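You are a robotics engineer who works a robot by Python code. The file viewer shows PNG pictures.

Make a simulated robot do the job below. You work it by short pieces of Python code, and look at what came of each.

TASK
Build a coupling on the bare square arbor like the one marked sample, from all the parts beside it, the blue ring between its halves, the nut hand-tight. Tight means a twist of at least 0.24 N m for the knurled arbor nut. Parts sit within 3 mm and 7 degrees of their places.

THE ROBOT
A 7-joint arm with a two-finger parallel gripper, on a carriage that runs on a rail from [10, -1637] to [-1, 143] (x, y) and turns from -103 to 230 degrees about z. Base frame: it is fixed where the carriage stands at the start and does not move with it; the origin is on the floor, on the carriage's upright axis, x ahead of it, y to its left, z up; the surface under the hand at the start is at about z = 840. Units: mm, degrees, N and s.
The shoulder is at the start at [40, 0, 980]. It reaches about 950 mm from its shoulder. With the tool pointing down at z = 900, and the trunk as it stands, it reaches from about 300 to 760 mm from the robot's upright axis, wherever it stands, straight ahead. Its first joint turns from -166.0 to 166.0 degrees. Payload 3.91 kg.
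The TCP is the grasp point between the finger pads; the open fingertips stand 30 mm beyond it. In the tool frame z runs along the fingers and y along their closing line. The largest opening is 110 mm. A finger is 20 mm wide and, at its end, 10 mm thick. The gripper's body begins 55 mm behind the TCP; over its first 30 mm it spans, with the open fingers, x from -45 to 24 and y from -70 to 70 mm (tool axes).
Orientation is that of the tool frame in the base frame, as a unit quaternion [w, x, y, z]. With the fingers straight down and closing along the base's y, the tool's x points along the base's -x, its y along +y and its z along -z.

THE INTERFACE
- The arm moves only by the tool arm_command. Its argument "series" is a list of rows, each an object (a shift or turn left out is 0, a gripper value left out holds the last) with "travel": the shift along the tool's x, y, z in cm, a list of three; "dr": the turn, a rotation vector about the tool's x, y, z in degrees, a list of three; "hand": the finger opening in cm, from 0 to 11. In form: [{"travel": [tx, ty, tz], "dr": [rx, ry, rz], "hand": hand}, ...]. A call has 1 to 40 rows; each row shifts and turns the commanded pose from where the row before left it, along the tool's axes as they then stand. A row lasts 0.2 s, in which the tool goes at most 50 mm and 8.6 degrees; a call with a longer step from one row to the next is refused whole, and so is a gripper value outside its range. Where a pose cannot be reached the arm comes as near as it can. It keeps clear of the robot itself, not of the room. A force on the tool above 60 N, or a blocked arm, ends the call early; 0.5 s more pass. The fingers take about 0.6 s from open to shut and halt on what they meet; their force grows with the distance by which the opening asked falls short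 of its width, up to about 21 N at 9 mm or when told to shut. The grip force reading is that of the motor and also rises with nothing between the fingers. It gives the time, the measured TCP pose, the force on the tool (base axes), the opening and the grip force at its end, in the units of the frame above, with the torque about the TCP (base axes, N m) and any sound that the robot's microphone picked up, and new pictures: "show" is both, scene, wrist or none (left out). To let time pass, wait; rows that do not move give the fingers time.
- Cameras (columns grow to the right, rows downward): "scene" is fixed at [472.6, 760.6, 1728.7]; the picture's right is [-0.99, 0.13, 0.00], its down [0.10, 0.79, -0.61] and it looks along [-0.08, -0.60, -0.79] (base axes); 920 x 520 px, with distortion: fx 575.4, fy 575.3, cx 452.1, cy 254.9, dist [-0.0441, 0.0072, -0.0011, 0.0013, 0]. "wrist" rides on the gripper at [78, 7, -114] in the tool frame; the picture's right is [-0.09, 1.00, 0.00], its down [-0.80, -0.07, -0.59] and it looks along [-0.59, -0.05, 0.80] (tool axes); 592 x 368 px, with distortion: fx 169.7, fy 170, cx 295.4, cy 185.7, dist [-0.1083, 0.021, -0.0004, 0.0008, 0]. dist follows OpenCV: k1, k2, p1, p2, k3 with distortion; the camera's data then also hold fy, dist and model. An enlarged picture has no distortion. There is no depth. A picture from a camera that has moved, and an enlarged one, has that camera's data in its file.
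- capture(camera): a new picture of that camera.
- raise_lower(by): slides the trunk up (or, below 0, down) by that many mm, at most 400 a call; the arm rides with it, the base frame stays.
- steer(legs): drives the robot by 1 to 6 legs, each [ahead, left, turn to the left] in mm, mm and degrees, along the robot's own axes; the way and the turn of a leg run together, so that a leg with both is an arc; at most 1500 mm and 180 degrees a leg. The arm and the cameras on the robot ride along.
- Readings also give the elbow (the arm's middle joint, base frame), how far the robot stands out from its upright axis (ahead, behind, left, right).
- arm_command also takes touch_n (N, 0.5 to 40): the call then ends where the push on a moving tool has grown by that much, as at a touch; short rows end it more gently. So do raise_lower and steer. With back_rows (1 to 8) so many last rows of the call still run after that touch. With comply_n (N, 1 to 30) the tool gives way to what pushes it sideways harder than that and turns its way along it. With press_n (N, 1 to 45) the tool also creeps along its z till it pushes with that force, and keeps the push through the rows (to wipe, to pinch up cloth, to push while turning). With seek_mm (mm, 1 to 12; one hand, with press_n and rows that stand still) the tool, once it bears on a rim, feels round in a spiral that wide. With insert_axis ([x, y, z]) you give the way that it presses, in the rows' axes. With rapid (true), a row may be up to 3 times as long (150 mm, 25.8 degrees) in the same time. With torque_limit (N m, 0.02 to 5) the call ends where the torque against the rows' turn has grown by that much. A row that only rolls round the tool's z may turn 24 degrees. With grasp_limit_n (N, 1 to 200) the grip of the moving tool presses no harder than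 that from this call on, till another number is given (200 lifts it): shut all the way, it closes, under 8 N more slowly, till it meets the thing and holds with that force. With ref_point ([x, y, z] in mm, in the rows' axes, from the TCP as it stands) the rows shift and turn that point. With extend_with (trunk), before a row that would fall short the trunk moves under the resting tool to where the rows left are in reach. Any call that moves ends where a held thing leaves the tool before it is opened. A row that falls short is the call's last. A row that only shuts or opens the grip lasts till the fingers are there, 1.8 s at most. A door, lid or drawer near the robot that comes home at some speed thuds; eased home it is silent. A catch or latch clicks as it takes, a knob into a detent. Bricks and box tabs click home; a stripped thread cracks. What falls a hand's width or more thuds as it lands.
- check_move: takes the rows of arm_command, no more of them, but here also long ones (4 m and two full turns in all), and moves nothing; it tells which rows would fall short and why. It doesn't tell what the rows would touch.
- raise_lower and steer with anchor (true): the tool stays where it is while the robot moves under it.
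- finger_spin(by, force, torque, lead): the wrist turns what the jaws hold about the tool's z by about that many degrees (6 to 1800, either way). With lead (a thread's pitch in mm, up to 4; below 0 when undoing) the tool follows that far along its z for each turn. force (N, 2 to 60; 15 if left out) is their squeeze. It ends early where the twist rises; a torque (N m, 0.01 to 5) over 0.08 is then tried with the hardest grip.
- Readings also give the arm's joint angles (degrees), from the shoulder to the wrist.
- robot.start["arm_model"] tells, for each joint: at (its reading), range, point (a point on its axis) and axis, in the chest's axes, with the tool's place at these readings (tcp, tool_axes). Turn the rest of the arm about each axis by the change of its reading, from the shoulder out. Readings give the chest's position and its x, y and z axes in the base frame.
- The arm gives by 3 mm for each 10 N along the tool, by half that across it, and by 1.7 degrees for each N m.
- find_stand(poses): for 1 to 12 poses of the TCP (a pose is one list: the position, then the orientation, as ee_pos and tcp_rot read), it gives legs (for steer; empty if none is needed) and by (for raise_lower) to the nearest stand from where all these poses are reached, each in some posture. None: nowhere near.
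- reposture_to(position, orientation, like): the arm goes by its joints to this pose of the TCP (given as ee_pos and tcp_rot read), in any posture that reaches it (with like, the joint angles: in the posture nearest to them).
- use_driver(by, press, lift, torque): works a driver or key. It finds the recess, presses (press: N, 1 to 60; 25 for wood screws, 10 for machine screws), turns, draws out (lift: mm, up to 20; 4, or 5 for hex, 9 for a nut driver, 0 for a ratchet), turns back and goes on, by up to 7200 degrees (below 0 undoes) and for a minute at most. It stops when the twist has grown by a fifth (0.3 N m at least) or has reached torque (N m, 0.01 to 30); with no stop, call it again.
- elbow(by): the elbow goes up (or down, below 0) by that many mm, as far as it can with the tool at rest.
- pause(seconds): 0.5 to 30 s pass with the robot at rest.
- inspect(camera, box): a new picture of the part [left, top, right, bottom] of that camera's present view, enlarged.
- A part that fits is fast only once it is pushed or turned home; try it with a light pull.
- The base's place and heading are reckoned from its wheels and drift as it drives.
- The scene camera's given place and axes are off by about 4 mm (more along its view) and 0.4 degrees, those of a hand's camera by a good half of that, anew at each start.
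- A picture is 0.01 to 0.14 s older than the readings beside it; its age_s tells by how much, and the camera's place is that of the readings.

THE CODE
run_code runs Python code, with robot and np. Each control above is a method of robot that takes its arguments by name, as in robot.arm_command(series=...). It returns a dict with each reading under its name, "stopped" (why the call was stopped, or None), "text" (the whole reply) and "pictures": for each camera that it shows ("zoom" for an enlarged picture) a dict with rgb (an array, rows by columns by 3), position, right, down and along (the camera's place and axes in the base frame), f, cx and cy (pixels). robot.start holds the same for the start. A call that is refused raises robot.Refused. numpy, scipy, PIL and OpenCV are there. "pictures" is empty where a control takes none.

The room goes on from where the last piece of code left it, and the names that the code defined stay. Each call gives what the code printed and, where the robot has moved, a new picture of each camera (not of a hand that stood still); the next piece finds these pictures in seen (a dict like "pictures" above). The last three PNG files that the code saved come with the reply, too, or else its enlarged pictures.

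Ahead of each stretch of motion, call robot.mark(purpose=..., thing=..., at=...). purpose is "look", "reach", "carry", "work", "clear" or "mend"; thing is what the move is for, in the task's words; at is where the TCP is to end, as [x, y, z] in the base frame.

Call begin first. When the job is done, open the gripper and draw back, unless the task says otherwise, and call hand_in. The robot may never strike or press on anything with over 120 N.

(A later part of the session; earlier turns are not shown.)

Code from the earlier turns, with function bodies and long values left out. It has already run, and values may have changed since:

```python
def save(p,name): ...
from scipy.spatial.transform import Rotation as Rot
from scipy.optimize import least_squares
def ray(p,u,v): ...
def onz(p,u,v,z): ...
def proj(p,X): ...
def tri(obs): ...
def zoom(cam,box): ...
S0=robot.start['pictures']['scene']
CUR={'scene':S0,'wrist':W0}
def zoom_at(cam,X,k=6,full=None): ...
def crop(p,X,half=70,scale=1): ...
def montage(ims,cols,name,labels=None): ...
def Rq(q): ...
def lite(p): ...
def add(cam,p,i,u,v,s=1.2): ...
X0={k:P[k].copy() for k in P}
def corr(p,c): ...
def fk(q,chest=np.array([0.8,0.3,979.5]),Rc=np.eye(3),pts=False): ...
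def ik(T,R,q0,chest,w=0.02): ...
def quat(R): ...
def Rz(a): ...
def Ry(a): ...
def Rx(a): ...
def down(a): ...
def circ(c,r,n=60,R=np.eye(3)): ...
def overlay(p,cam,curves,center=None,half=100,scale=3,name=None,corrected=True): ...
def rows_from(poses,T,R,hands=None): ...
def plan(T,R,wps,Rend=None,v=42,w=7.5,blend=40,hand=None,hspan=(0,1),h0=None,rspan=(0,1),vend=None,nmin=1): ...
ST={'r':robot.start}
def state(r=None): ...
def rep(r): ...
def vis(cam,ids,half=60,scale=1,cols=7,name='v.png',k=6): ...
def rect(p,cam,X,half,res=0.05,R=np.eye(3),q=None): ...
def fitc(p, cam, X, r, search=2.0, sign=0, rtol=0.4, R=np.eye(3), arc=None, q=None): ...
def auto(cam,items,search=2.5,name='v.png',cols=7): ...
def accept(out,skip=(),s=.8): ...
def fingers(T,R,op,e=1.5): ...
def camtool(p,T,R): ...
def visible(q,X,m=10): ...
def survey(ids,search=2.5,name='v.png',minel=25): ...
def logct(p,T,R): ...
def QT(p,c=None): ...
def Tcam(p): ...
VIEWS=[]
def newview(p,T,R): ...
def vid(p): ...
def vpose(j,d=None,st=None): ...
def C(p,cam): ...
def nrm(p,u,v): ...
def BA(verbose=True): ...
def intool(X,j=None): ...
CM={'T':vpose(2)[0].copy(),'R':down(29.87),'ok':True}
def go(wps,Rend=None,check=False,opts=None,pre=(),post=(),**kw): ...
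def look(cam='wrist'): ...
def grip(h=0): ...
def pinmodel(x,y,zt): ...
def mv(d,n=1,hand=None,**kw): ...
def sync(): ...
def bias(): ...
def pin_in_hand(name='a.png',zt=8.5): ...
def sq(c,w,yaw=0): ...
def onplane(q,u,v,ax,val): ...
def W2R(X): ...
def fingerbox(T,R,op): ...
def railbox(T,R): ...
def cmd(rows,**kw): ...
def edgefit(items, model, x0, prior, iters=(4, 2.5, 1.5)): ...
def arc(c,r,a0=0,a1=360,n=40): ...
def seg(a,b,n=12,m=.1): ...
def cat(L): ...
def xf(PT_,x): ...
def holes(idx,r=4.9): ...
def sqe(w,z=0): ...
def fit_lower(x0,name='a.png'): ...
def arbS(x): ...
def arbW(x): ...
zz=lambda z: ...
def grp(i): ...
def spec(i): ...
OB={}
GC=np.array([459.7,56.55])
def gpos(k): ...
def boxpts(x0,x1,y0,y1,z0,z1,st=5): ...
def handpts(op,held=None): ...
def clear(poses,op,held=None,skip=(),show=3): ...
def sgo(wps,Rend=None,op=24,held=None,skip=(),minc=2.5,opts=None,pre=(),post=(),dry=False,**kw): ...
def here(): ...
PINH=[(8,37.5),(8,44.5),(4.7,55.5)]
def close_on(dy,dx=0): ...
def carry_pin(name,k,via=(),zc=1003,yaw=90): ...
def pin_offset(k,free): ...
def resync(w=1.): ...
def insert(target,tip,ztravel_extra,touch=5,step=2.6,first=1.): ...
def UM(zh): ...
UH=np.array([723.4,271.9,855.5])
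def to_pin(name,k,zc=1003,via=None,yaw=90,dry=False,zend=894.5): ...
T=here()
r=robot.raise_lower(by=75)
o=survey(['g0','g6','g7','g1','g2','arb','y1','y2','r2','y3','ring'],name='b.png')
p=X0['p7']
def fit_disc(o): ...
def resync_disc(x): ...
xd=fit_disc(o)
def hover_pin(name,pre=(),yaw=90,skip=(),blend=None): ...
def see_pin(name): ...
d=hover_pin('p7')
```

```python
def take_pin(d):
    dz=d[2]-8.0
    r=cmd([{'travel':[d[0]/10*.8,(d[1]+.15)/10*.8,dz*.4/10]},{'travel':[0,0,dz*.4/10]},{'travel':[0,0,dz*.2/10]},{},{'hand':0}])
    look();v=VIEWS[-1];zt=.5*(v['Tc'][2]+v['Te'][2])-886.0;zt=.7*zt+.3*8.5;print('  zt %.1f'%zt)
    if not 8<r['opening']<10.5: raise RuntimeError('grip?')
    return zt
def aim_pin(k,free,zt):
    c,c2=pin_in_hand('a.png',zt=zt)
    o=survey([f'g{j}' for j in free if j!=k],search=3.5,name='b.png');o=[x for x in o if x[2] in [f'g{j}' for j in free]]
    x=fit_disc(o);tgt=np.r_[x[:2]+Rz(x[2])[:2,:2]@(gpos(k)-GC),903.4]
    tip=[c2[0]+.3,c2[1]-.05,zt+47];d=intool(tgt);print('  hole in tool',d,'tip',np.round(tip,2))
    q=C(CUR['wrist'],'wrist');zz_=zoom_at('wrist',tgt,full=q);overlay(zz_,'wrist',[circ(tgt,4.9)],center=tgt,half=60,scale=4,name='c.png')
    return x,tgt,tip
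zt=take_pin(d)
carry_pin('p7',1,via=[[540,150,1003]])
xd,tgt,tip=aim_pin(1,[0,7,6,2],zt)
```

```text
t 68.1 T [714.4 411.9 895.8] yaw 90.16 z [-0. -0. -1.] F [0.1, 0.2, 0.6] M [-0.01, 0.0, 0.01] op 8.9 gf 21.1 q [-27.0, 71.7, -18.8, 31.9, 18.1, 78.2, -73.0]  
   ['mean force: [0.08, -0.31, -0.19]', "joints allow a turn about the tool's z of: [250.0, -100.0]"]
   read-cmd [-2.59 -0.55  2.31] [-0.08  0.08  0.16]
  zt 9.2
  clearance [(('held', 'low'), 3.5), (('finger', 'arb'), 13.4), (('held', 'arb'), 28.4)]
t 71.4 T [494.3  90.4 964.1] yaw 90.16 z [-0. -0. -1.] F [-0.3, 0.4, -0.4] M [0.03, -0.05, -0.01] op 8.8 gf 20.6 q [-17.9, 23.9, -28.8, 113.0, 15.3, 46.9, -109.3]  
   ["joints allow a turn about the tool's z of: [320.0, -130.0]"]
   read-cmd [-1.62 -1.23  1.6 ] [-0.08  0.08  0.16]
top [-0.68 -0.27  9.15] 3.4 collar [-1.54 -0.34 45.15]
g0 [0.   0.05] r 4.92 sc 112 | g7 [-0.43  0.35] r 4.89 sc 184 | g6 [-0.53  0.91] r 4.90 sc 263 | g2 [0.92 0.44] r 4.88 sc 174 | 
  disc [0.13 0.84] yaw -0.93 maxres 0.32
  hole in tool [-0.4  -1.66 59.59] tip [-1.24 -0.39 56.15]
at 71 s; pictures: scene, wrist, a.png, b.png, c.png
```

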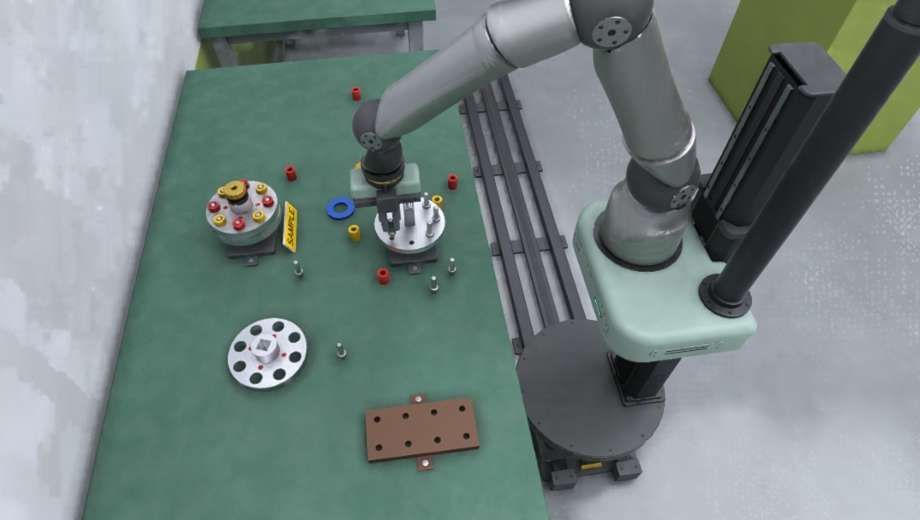

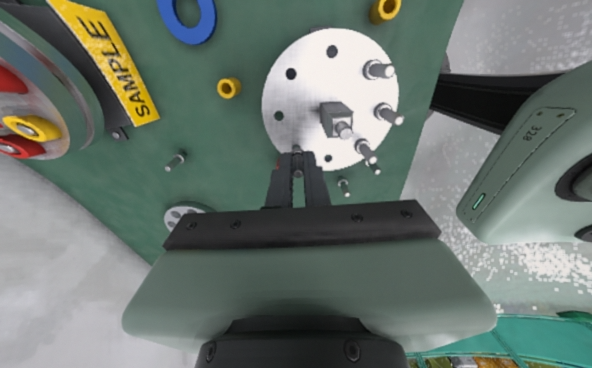

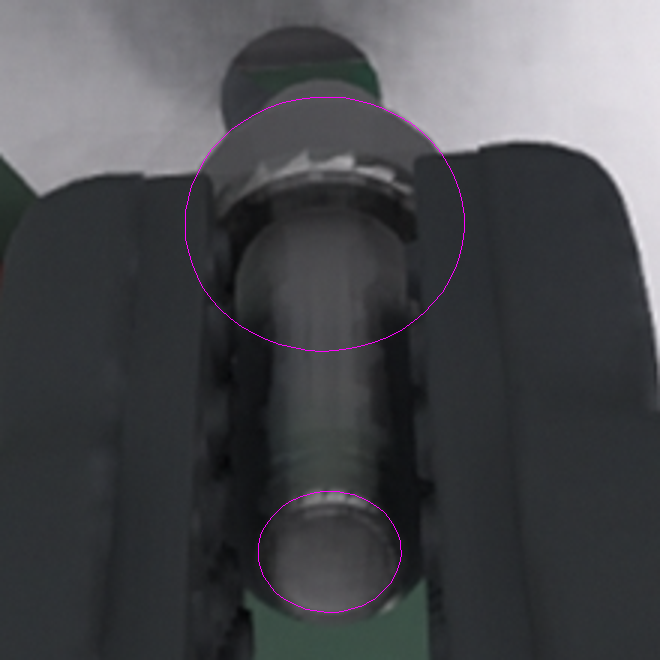

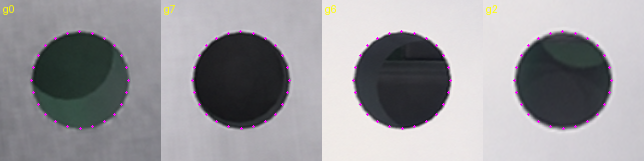

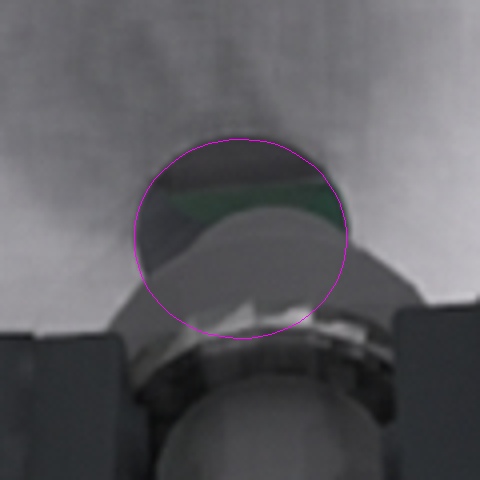

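```python
def fit_disc(o,z0=903.4,pre='g'):
    oo=[x for x in o if x[2][0]==pre];A=np.array([[np.cos(np.radians(45*int(x[2][1]))),np.sin(np.radians(45*int(x[2][1])))] for x in oo])*50
    cam=C(oo[0][1],'wrist')['position'];D=np.array([x[3]-cam for x in oo]);D=D/D[:,2:]
    s=least_squares(lambda x:np.r_[(A@Rz(x[2])[:2,:2].T+x[:2]-(cam+D*(x[3]-cam[2]))[:,:2]).ravel()/.06,x[2]/2,(x[3]-z0)/.8],[*GC,0,z0],loss='soft_l1',f_scale=2)
    print('  disc',s.x[:2]-GC,'yaw %.2f dz %.2f'%(s.x[2],s.x[3]-z0),'maxres %.2f'%(np.abs(s.fun[:-2]).max()*.06));return s.x
def resync_disc(x,z0=903.4,w=1):
    v=VIEWS[-1];CM['T']=(1-w)*CM['T']+w*(v['T']-np.r_[x[:2]-GC,x[3]-z0]);CM['ok']=True
def aim_pin(k,free,zt):
    c,c2=pin_in_hand('a.png',zt=zt)
    o=survey([f'g{j}' for j in free if j!=k],search=3.5,name='b.png')
    x=fit_disc(o);tgt=np.r_[x[:2]+Rz(x[2])[:2,:2]@(gpos(k)-GC),x[3]]
    tip=[c2[0]+.3,c2[1]-.05,zt+47];d=intool(tgt);print('  hole in tool',d,'tip',np.round(tip,2))
    q=C(CUR['wrist'],'wrist');zz_=zoom_at('wrist',tgt,full=q);overlay(zz_,'wrist',[circ(tgt,4.9)],center=tgt,half=60,scale=4,name='c.png')
    return x,tgt,tip
xd,tgt,tip=aim_pin(1,[0,7,6,2],zt);resync_disc(xd,w=.6)
def seat_pin(tgt,tip,k):
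    r=insert(tgt,tip,10.5);look();v=VIEWS[-1];z=.5*(v['Tc'][2]+v['Te'][2])-tip[2];print('  stub end at %.1f (seat 892.4)'%z)
    if z>895: raise RuntimeError('pin not seated')
    OB[f'P{k}']=(*gpos(k),5,939.6)
def leave_pin(k,zc=1003):
    T=here();robot.mark(purpose='clear',thing='pin',at=[float(T[0]),float(T[1]),float(zc)]);grip(24);return [[T[0],T[1],zc]]
seat_pin(tgt,tip,1)
pre=leave_pin(1,985)
d=hover_pin('p6',pre,skip=[('finger','P1')])
```

```text
top [-0.68 -0.27  9.15] 3.4 collar [-1.54 -0.34 45.15]
g0 [0.   0.05] r 4.92 sc 99 | g7 [-0.43  0.35] r 4.89 sc 181 | g6 [-0.53  0.91] r 4.90 sc 274 | g2 [0.92 0.44] r 4.88 sc 183 | 
  disc [0.09 0.93] yaw -0.91 dz -0.72 maxres 0.03
  hole in tool [-0.5  -1.6  60.31] tip [-1.24 -0.39 56.15]
target in tool [-0.5  -1.6  60.31] shift [ 0.74 -1.21] gap 4.2
t 73.0 T [496.2  91.3 949.1] yaw 90.16 z [-0. -0. -1.] F [0.9, -0.6, -0.3] M [0.04, -0.03, 0.02] op 8.8 gf 20.8 q [-16.9, 25.6, -27.8, 113.3, 16.4, 45.0, -110.2]  
   ["joints allow a turn about the tool's z of: [320.0, -130.0]"]
   read-cmd [-0.33  1.02  0.53] [-0.08  0.08  0.16]
  stub end at 892.9 (seat 892.4)
t 73.6 T [496.2  91.3 949. ] yaw 90.16 z [-0. -0. -1.] F [1.0, -0.3, 0.6] M [0.02, 0.02, 0.0] op 23.9 gf 0.1 q [-16.9, 25.6, -27.7, 113.3, 16.4, 44.9, -110.2]  
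   ['mean force: [0.01, -0.01, -0.38]', "joints allow a turn about the tool's z of: [320.0, -130.0]"]
   read-cmd [-0.33  1.02  0.43] [-0.08  0.08  0.16]
  clearance [(('finger', 'arb'), 8.7), (('finger', 'low'), 23.3), (('finger', 'P3'), 42.9)]
t 75.8 T [599.6 290.  925. ] yaw 90.16 z [-0. -0. -1.] F [-0.7, -0.9, -0.2] M [0.01, 0.01, 0.0] op 23.9 gf 0.1 q [-30.8, 41.9, -23.1, 87.8, 18.7, 54.2, -88.1]  
   ["joints allow a turn about the tool's z of: [290.0, -140.0]"]
   read-cmd [ 0.62 -0.11  0.  ] [-0.08  0.08  0.16]
pin in tool [-0.25  0.53 38.71] sc 49 world off [-0.87  0.47  0.  ]
at 76 s; pictures: scene, wrist, b.png, c.png, a.png
```

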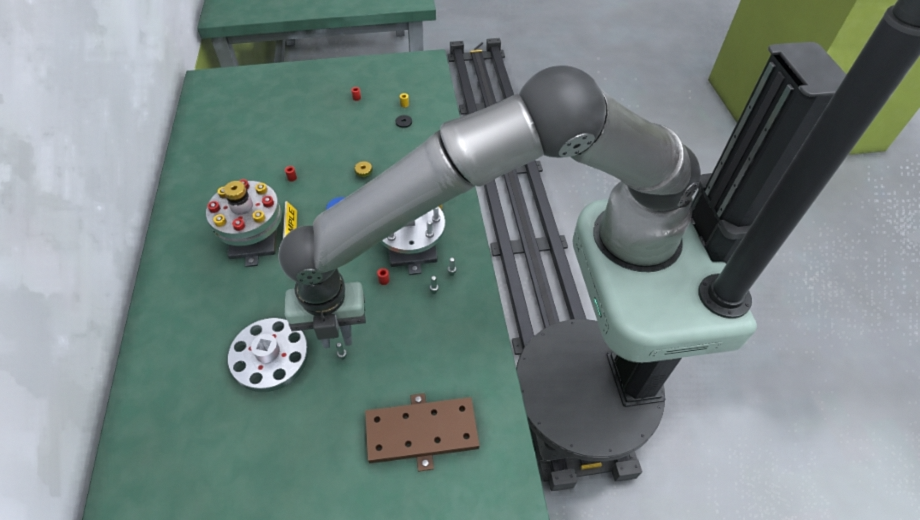

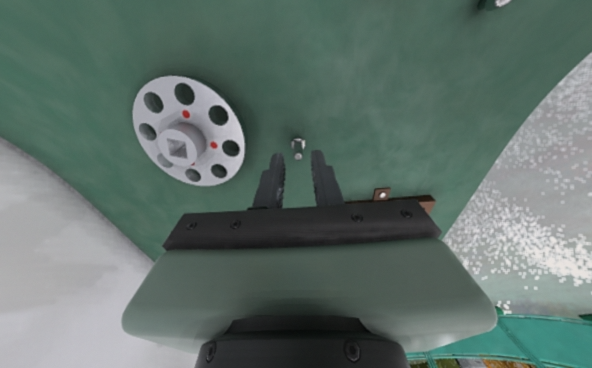

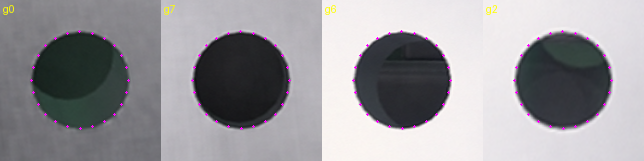

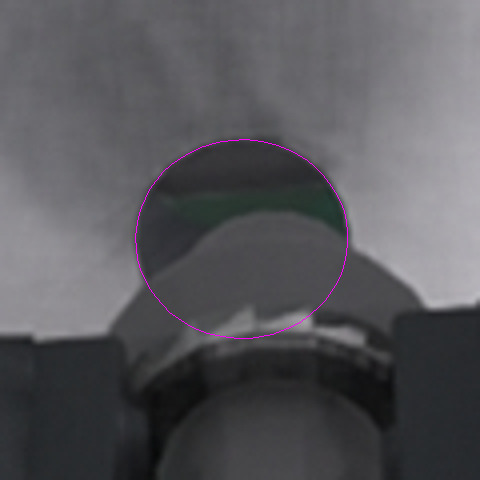

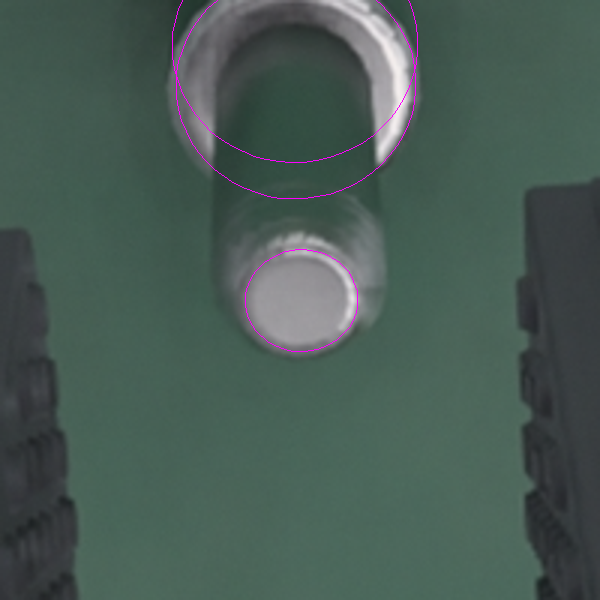

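```python
zt=take_pin(d)
carry_pin('p6',2,zc=985)
xd,tgt,tip=aim_pin(2,[0,7,6],zt)
```

```text
t 77.2 T [598.8 290.6 895.2] yaw 90.16 z [-0. -0. -1.] F [0.3, -0.2, -0.3] M [-0.01, -0.01, 0.0] op 8.9 gf 21.0 q [-29.9, 44.4, -21.7, 88.6, 19.4, 50.9, -88.6]  
   ['mean force: [-0.16, 0.19, 0.04]', "joints allow a turn about the tool's z of: [290.0, -140.0]"]
   read-cmd [0.37 0.29 0.91] [-0.08  0.08  0.16]
  zt 8.7
  clearance [(('held', 'low'), 3.5), (('finger', 'P1'), 14.1), (('finger', 'P3'), 16.7)]
t 79.6 T [461.2 106.  962.5] yaw 90.16 z [-0. -0. -1.] F [-0.4, 0.0, -0.3] M [-0.03, -0.02, 0.02] op 8.9 gf 20.9 q [-21.3, 19.8, -29.6, 119.5, 13.7, 44.2, -106.9]  
   ["joints allow a turn about the tool's z of: [330.0, -80.0]"]
   read-cmd [ 0.61 -0.34  0.  ] [-0.08  0.24  0.16]
top [ 0.55 -0.28  8.69] 3.35 collar [-0.5  -0.17 44.69]
g0 [-1.01 -0.43] r 4.92 sc 166 | g7 [-1.61 -0.16] r 4.93 sc 162 | g6 [-1.86  0.39] r 4.93 sc 170 | 
  disc [-1.01  0.46] yaw -1.07 dz 0.00 maxres 0.02
  hole in tool [-0.53  0.06 58.73] tip [-0.2  -0.22 55.69]
at 80 s; pictures: scene, wrist, a.png, b.png, c.png
```

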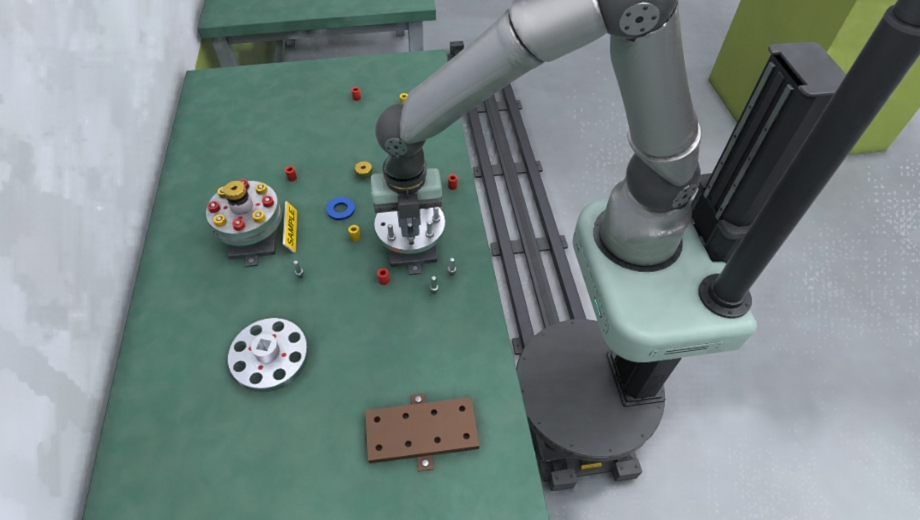

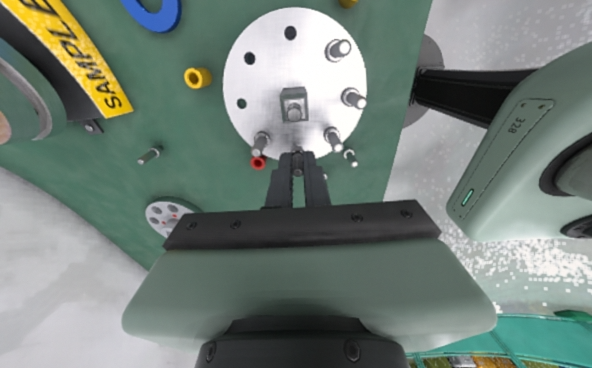

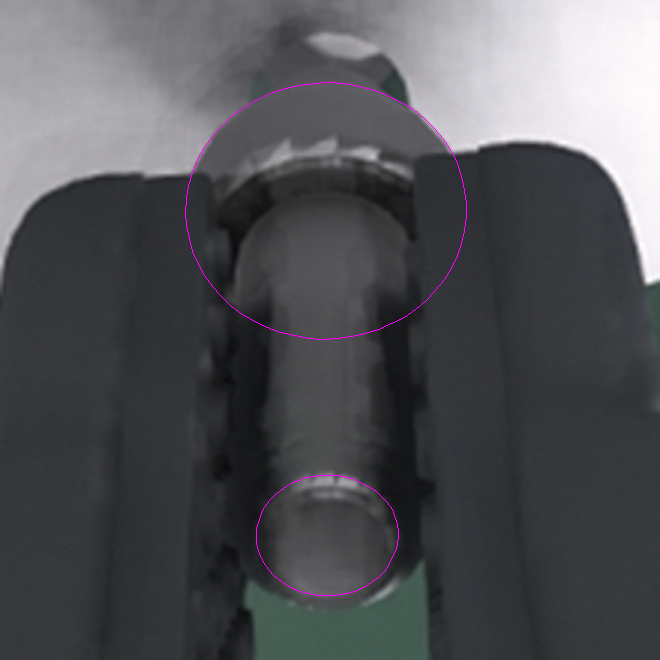

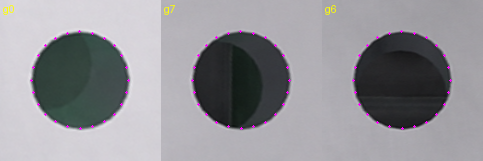

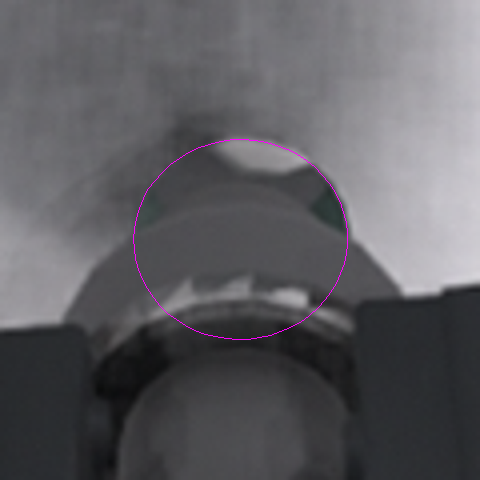

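```python
qs=C(S0,'scene');print([onz(qs,*uv,z_) for uv,z_ in[((297,210),840),((296,253),840),((286,202),870),((283,244),870)]])
OB['sam']=(766,11,68,942);OB['samhub']=(766,11,24,978)
for j,y_ in enumerate(range(-40,80,15)): OB[f'sign{j}']=(685,y_,16,875)
resync_disc(xd,w=.6);seat_pin(tgt,tip,2)
pre=leave_pin(2,992)
d=hover_pin('p5',pre+[[530,108,990]],skip=[('finger','P2')],blend=[18,40,30])
```

```text
[array([686.53, -59.7 , 840.  ]), array([684.81,  53.07, 840.  ]), array([702.24, -56.55, 870.  ]), array([703.13,  52.12, 870.  ])]
target in tool [-0.53  0.06 58.73] shift [-0.33  0.28] gap 3.0
t 81.3 T [459.9 106.9 949.4] yaw 90.16 z [-0. -0. -1.] F [-0.9, -0.7, -1.0] M [-0.04, 0.01, 0.03] op 8.9 gf 21.6 q [-20.6, 21.0, -28.8, 120.4, 14.7, 42.1, -107.6]  
   ["joints allow a turn about the tool's z of: [330.0, -130.0]"]
   read-cmd [-1.07  0.52  0.66] [-0.16  0.16  0.16]
  stub end at 893.3 (seat 892.4)
t 81.9 T [459.9 106.9 949.1] yaw 90.16 z [-0. -0. -1.] F [-0.3, 0.0, 0.8] M [-0.01, -0.01, -0.04] op 23.9 gf 0.1 q [-20.6, 21.0, -28.8, 120.4, 14.7, 42.1, -107.6]  
   ['mean force: [0.06, 0.15, -0.31]', "joints allow a turn about the tool's z of: [330.0, -130.0]"]
   read-cmd [-1.07  0.52  0.36] [-0.16  0.16  0.16]
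  clearance [(('finger', 'P1'), 6.9), (('finger', 'P3'), 9.8), (('finger', 'low'), 23.5)]
t 84.1 T [675.2 111.  925.5] yaw 90.24 z [-0. -0. -1.] F [0.6, 0.1, -0.1] M [0.02, 0.0, 0.0] op 23.9 gf 0.0 q [-11.5, 50.3, -24.5, 72.4, 21.1, 61.8, -105.1]  
   ["joints allow a turn about the tool's z of: [300.0, -110.0]"]
   read-cmd [-0.03  0.96  0.5 ] [-0.08  0.24  0.24]
pin in tool [ 1.08  0.49 38.9 ] sc 55 world off [-0.91 -0.59  0.  ]
at 84 s; pictures: scene, wrist, a.png
```

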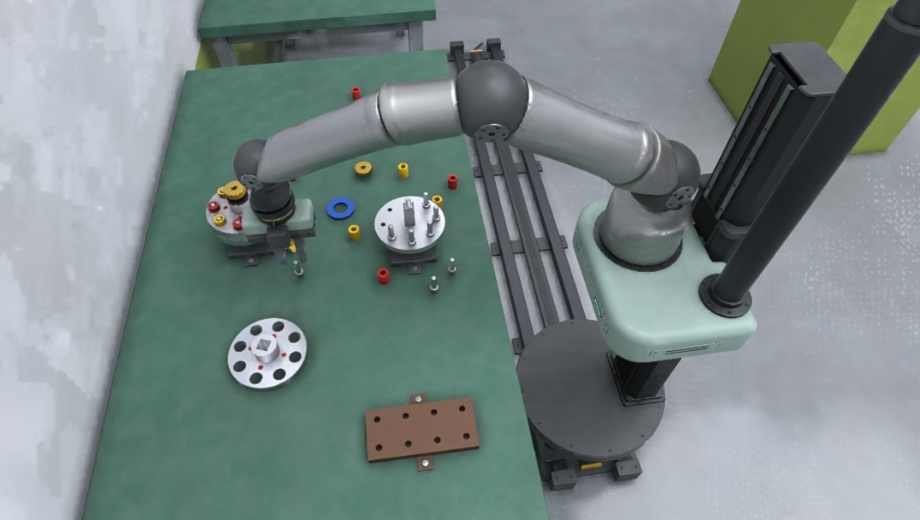

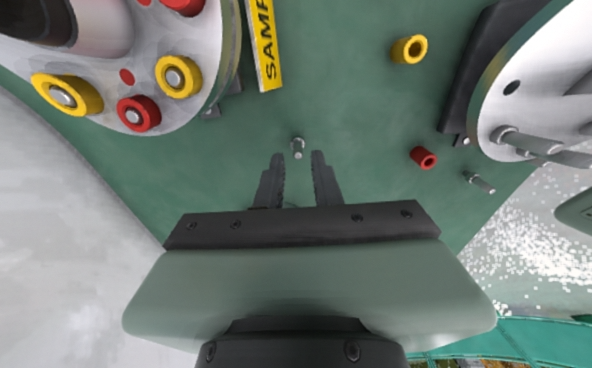

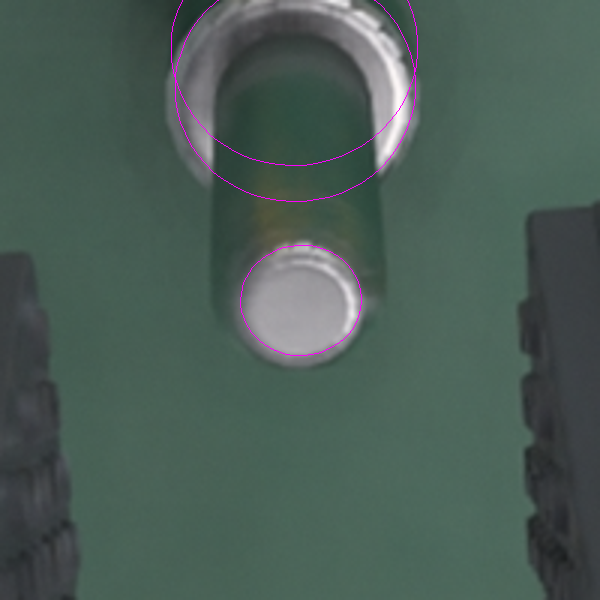

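```python
def aim_pin2(k,free,zt,rim=(-170,20)):
    c,c2=pin_in_hand('a.png',zt=zt);qf=C(CUR['wrist'],'wrist')
    zr=zoom_at('wrist',np.r_[GC+[0,-25],903.4],full=qf,k=3)
    zh=[zoom_at('wrist',np.r_[gpos(j),903.4],full=qf) for j in list(free)+[k]]
    hp=lambda j:50*np.array([np.cos(np.radians(45*j)),np.sin(np.radians(45*j)),0])
    T,R=vpose(len(VIEWS)-1);a0=np.degrees(np.arctan2(R[1,0],R[0,0]))
    ms_=[arc([0,0,0],65.9,*rim,n=80)]+[arc(hp(j),4.9,n=40) for j in free]+[arc(hp(k),4.9,a0-60,a0+60,n=30)]
    qs_=[C(z_,'wrist') for z_ in [zr]+zh]
    x,e=edgefit(qs_,lambda x:[xf(m,x) for m in ms_],np.r_[GC,903.4,0,0,-1.],[3,3,.8,.01,.01,.8],iters=(6,4,2,1.2))
    print('  disc',x[:2]-GC,'dz %.2f yaw %.2f e %.2f'%(x[2]-903.4,x[5],e))
    tgt=xf((hp(k)[None],hp(k)[None]),x)[0][0];tip=[c2[0]+.3,c2[1]-.05,zt+47];print('  hole in tool',intool(tgt),'tip',np.round(tip,2))
    overlay(zr,'wrist',[p[None] for m in ms_ for p in xf(m,x)[0][::3]],scale=1,name='b.png')
    overlay(zh[-1],'wrist',[circ(tgt,4.9)],center=tgt,half=60,scale=4,name='c.png')
    return np.array([x[0],x[1],x[5],x[2]]),tgt,tip
zt=take_pin(d)
carry_pin('p5',0,zc=985)
xd,tgt,tip=aim_pin2(0,[7,6],zt,rim=(-110,-20))
```

```text
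t 85.5 T [674.2 109.3 895.4] yaw 90.08 z [-0. -0. -1.] F [0.1, -0.5, -0.5] M [-0.07, -0.01, 0.0] op 8.7 gf 21.0 q [-10.9, 52.2, -23.4, 73.8, 21.4, 58.4, -105.6]  
   ['mean force: [0.18, -0.09, -0.21]', "joints allow a turn about the tool's z of: [300.0, -110.0]"]
   read-cmd [-0.52  0.12  1.3 ] [-0.16  0.16  0.08]
  zt 8.9
  clearance [(('held', 'low'), 3.5), (('finger', 'arb'), 16.9), (('finger', 'sign7'), 18.2)]
t 87.6 T [508.3  55.2 963.9] yaw 90.16 z [-0. -0. -1.] F [-0.5, -0.3, -0.2] M [-0.02, -0.01, 0.03] op 8.7 gf 21.6 q [-13.5, 26.4, -29.0, 109.2, 16.4, 48.7, -114.0]  
   ["joints allow a turn about the tool's z of: [330.0, -120.0]"]
   read-cmd [-2.19 -1.05  1.4 ] [-0.16  0.16  0.16]
top [-1.02 -0.23  8.87] 3.39 collar [-2.04 -0.33 44.87]
  disc [ 0.55 -0.04] dz -0.11 yaw -0.22 e 0.38
  hole in tool [-0.52 -1.74 59.84] tip [-1.74 -0.38 55.87]
at 88 s; pictures: scene, wrist, a.png, b.png, c.png
```

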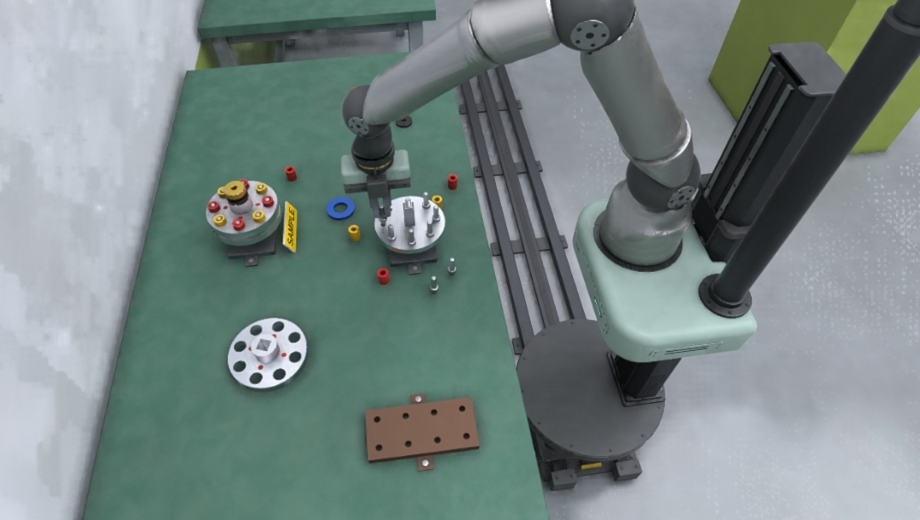

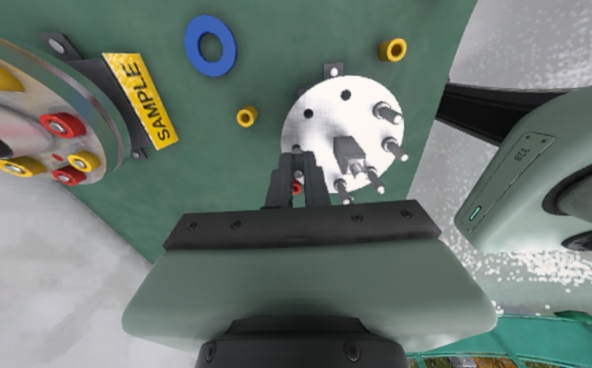

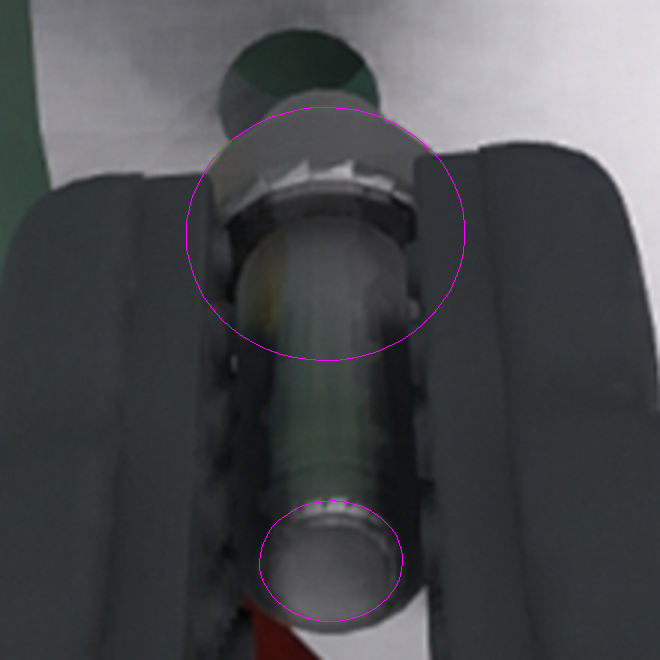

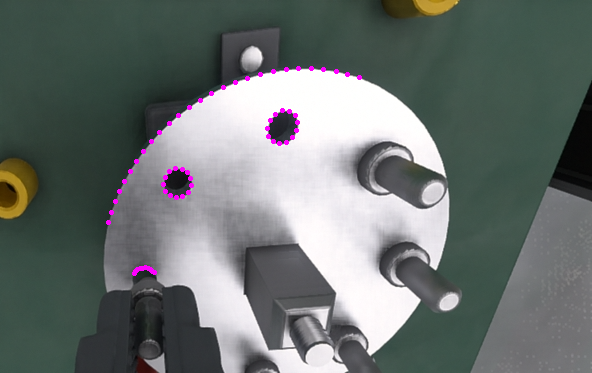

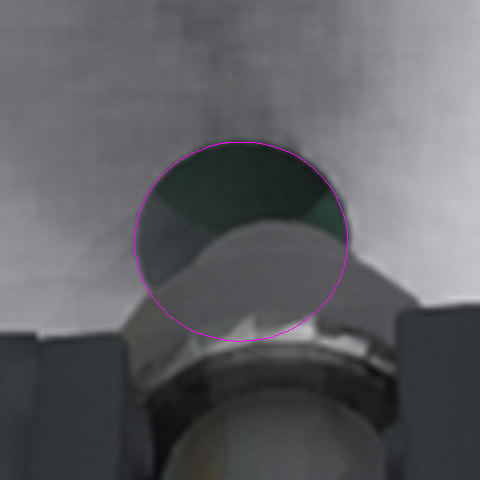

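```python
resync_disc(xd,w=.6);seat_pin(tgt,tip,0)
pre=leave_pin(0,1002)
d=hover_pin('p4',pre+[[452,145,992]],skip=[('finger','P0')],blend=[20,40,25])
```

```text
target in tool [-0.52 -1.74 59.84] shift [ 1.21 -1.36] gap 4.0
t 89.1 T [509.5  55.7 949.3] yaw 90.08 z [-0. -0. -1.] F [-0.1, 1.0, -0.3] M [-0.01, 0.05, -0.01] op 8.7 gf 21.4 q [-12.5, 28.0, -28.0, 109.5, 17.3, 46.9, -114.7]  
   ["joints allow a turn about the tool's z of: [330.0, -120.0]"]
   read-cmd [-1.37  1.04  0.82] [0.   0.16 0.08]
  stub end at 892.7 (seat 892.4)
t 89.7 T [509.5  55.7 949.4] yaw 90.08 z [-0. -0. -1.] F [0.9, -0.4, 1.2] M [0.01, -0.02, -0.01] op 23.8 gf 0.1 q [-12.5, 28.0, -28.0, 109.5, 17.3, 46.9, -114.7]  
   ['mean force: [-0.05, -0.55, -0.1]', "joints allow a turn about the tool's z of: [330.0, -120.0]"]
   read-cmd [-1.37  1.04  0.92] [0.   0.16 0.08]
  clearance [(('finger', 'arb'), 3.9), (('finger', 'P1'), 22.2), (('finger', 'P2'), 22.7)]
t 91.8 T [428.3 177.6 924.4] yaw 90.08 z [-0. -0. -1.] F [0.2, -0.7, -1.2] M [-0.02, -0.01, 0.02] op 23.8 gf 0.1 q [-28.7, 20.1, -25.9, 126.9, 14.5, 36.1, -97.7]  
   ["joints allow a turn about the tool's z of: [320.0, -150.0]"]
   read-cmd [-1.16  0.2  -0.6 ] [0.   0.16 0.08]
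pin in tool [ 0.32 -0.43 38.01] sc 59 world off [-0.09 -0.34  0.  ]
at 92 s; pictures: scene, wrist, a.png
```

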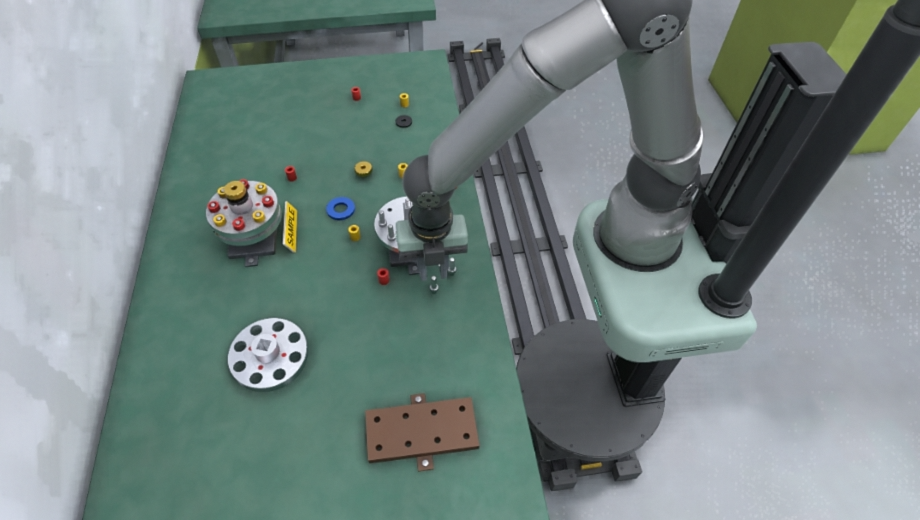

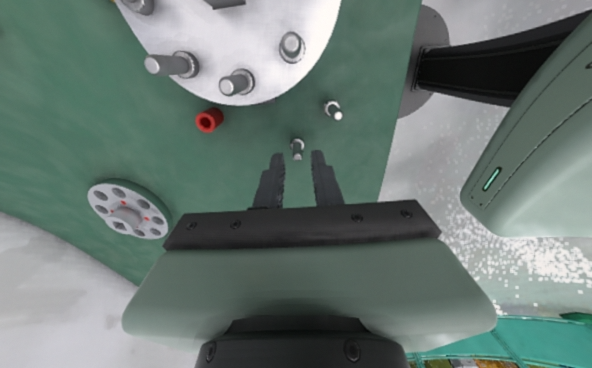

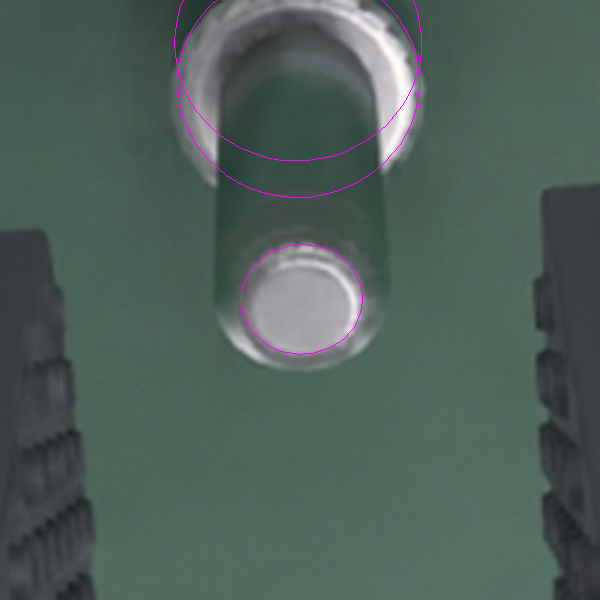

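```python
d[0]-=.5
zt=take_pin(d)
def carry_pin(name,k,wps,blend,yaw=90):
    g=gpos(k);T=here();OB.pop(name,None)
    robot.mark(purpose='carry',thing='pin',at=[float(g[0]),float(g[1]),948.])
    return sgo([[T[0],T[1],wps[0]]]+list(wps[1:])+[[g[0],g[1],962.5]],down(yaw),op=9,held=PINH,blend=blend,v=40,minc=3,rspan=(.1,.85))
g=gpos(7)
carry_pin('p4',7,[1000,[505,85,1012],[g[0],g[1],1008]],[45,40,16])
xd,tgt,tip=aim_pin2(7,[6],zt,rim=(-120,-10))
```

```text
t 93.1 T [429.  177.8 894.2] yaw 90.08 z [-0. -0. -1.] F [-0.6, 0.4, -0.4] M [0.03, -0.02, 0.03] op 8.8 gf 21.0 q [-26.2, 23.8, -23.3, 127.5, 17.4, 31.9, -100.1]  
   ['mean force: [-0.2, -0.02, 0.1]', "joints allow a turn about the tool's z of: [320.0, -150.0]"]
   read-cmd [-0.68  0.26 -0.79] [0.   0.16 0.08]
  zt 8.5
  clearance [(('held', 'low'), 3.5), (('finger', 'arb'), 13.4), (('held', 'P1'), 14.1)]
t 95.8 T [494.9  20.9 963.2] yaw 90.16 z [-0. -0. -1.] F [-0.1, 0.0, 0.4] M [0.04, 0.03, 0.03] op 8.8 gf 21.7 q [-10.6, 25.9, -30.8, 110.7, 17.4, 48.0, -119.4]  
   ["joints allow a turn about the tool's z of: [330.0, -120.0]"]
   read-cmd [-0.88 -0.02  0.7 ] [-0.08  0.08  0.16]
top [ 0.66 -0.27  8.52] 3.36 collar [-0.47 -0.2  44.52]
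  disc [0.4  0.56] dz 0.48 yaw -0.24 e 0.17
  hole in tool [ 0.05 -0.67 58.95] tip [-0.17 -0.25 55.52]
at 96 s; pictures: scene, wrist, a.png, b.png, c.png
```

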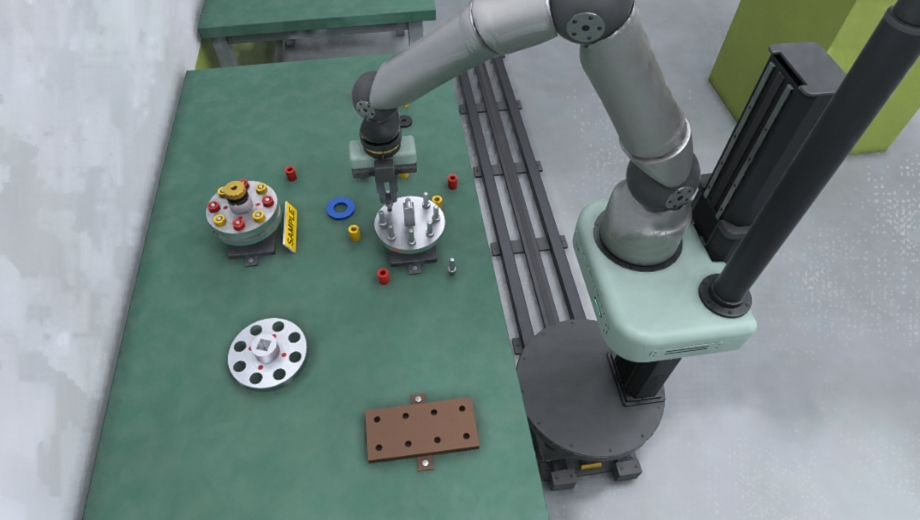

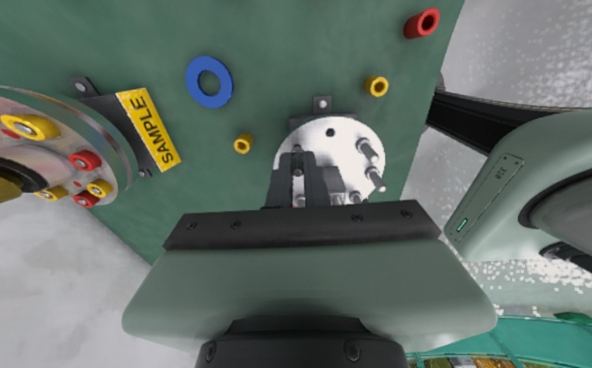

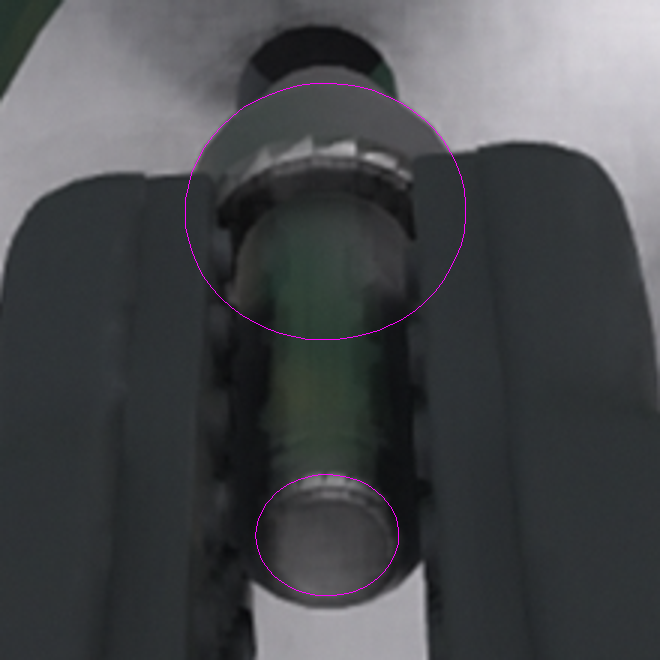

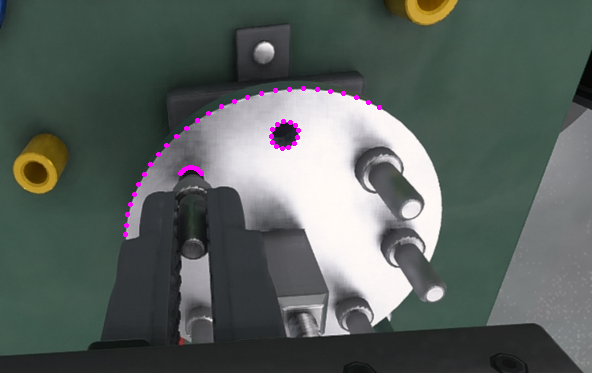

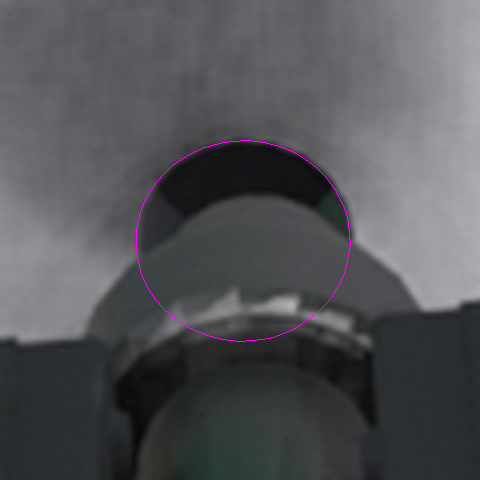

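```python
resync_disc(xd,w=.6);seat_pin(tgt,tip,7)
pre=leave_pin(7,1008)
p=X0['p3'];robot.mark(purpose='reach',thing='pin',at=[float(p[0]),float(p[1]),894.5])
sgo(pre+[[p[0],p[1],1004],[p[0],p[1],925]],down(90),skip=('p3',('finger','P7')),blend=[20,45],v=40,minc=4)
d=see_pin('p3')
```

```text
target in tool [ 0.05 -0.67 58.95] shift [ 0.22 -0.42] gap 3.4
t 97.3 T [496.3  22.9 948.6] yaw 90.16 z [-0. -0. -1.] F [1.0, -0.8, -0.5] M [-0.03, -0.03, 0.02] op 8.8 gf 20.8 q [-9.8, 27.4, -29.8, 111.2, 18.4, 46.1, -120.1]  
   ["joints allow a turn about the tool's z of: [330.0, -120.0]"]
   read-cmd [0.58 2.23 0.12] [-0.08  0.08  0.16]
  stub end at 892.5 (seat 892.4)
t 97.9 T [496.2  23.  948.6] yaw 90.16 z [-0. -0. -1.] F [-1.0, 0.7, 0.0] M [-0.02, 0.0, 0.01] op 23.5 gf 0.2 q [-9.8, 27.4, -29.8, 111.2, 18.4, 46.1, -120.1]  
   ['mean force: [0.14, 0.15, -0.2]', "joints allow a turn about the tool's z of: [330.0, -120.0]"]
   read-cmd [0.48 2.33 0.12] [-0.08  0.08  0.16]
  clearance [(('finger', 'arb'), 7.2), (('finger', 'P0'), 20.9), (('finger', 'low'), 21.4)]
t 100.4 T [391.4 142.9 923.8] yaw 90.00 z [-0. -0. -1.] F [-0.6, -1.0, 0.2] M [0.03, 0.01, -0.01] op 23.5 gf 0.1 q [-26.5, 15.7, -28.3, 133.9, 13.4, 33.0, -102.1]  
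   ["joints allow a turn about the tool's z of: [330.0, -150.0]"]
   read-cmd [-0.07  1.81 -1.2 ] [-0.08  0.08  0.  ]
pin in tool [ 0.72  0.28 38.36] sc 50 world off [-0.63 -0.04  0.  ]
at 100 s; pictures: scene, wrist, a.png
```

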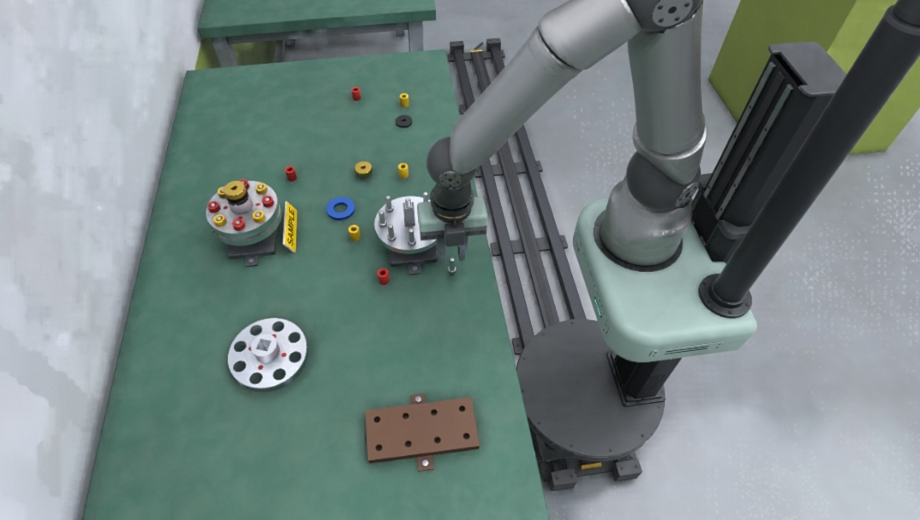

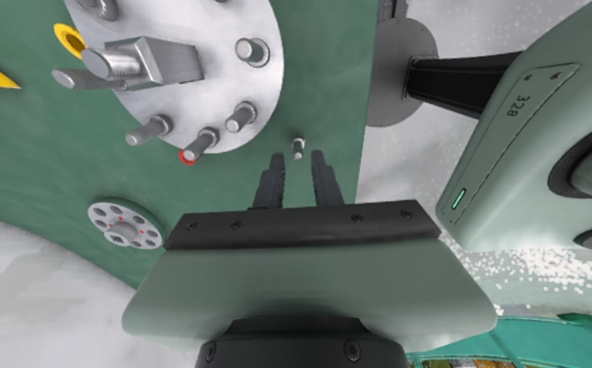

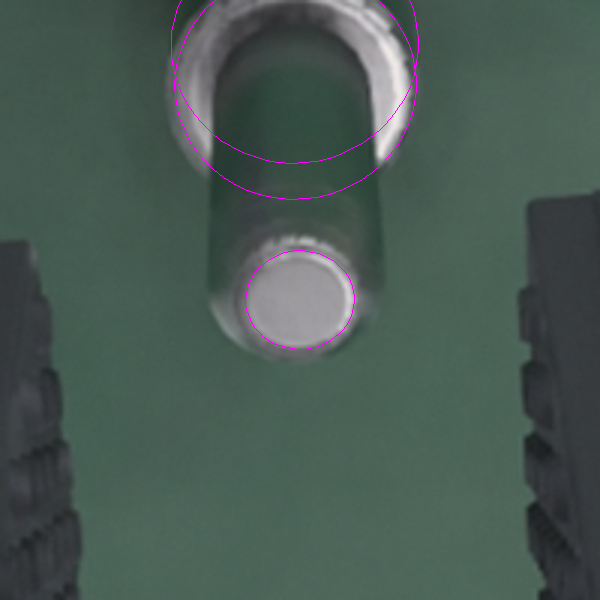

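```python
d[0]-=.3
zt=take_pin(d)
g=gpos(6)
carry_pin('p3',6,[1003,[425,30,1012],[g[0],g[1],1008]],[40,35,16])
xd,tgt,tip=aim_pin2(6,[],zt,rim=(-140,-40))
```

```text
t 101.8 T [390.3 142.2 895.8] yaw 90.16 z [-0. -0. -1.] F [-0.3, 0.5, 1.5] M [-0.02, 0.03, 0.03] op 8.6 gf 21.4 q [-23.5, 19.9, -25.1, 134.7, 17.5, 28.3, -105.8]  
   ['mean force: [0.11, -0.29, 0.03]', "joints allow a turn about the tool's z of: [330.0, -150.0]"]
   read-cmd [-0.82  1.45  1.16] [-0.08  0.08  0.16]
  zt 9.3
  clearance [(('held', 'low'), 3.5), (('held', 'P4'), 14.0), (('held', 'P5'), 14.3)]
t 104.3 T [460.7   9.1 963.2] yaw 90.00 z [-0. -0. -1.] F [0.0, 0.3, -0.3] M [-0.01, 0.01, 0.04] op 8.6 gf 21.3 q [-11.3, 22.4, -33.7, 116.4, 16.9, 46.0, -122.1]  
   ["joints allow a turn about the tool's z of: [340.0, -60.0]"]
   read-cmd [0.3  2.76 0.7 ] [-0.08  0.08  0.  ]
top [ 1.55 -0.31  9.27] 3.39 collar [ 0.59 -0.22 45.27]
  disc [-0.09 -1.55] dz 0.86 yaw 0.01 e 0.15
  hole in tool [ 2.81 -0.06 58.77] tip [ 0.89 -0.27 56.27]
at 104 s; pictures: scene, wrist, a.png, b.png, c.png
```

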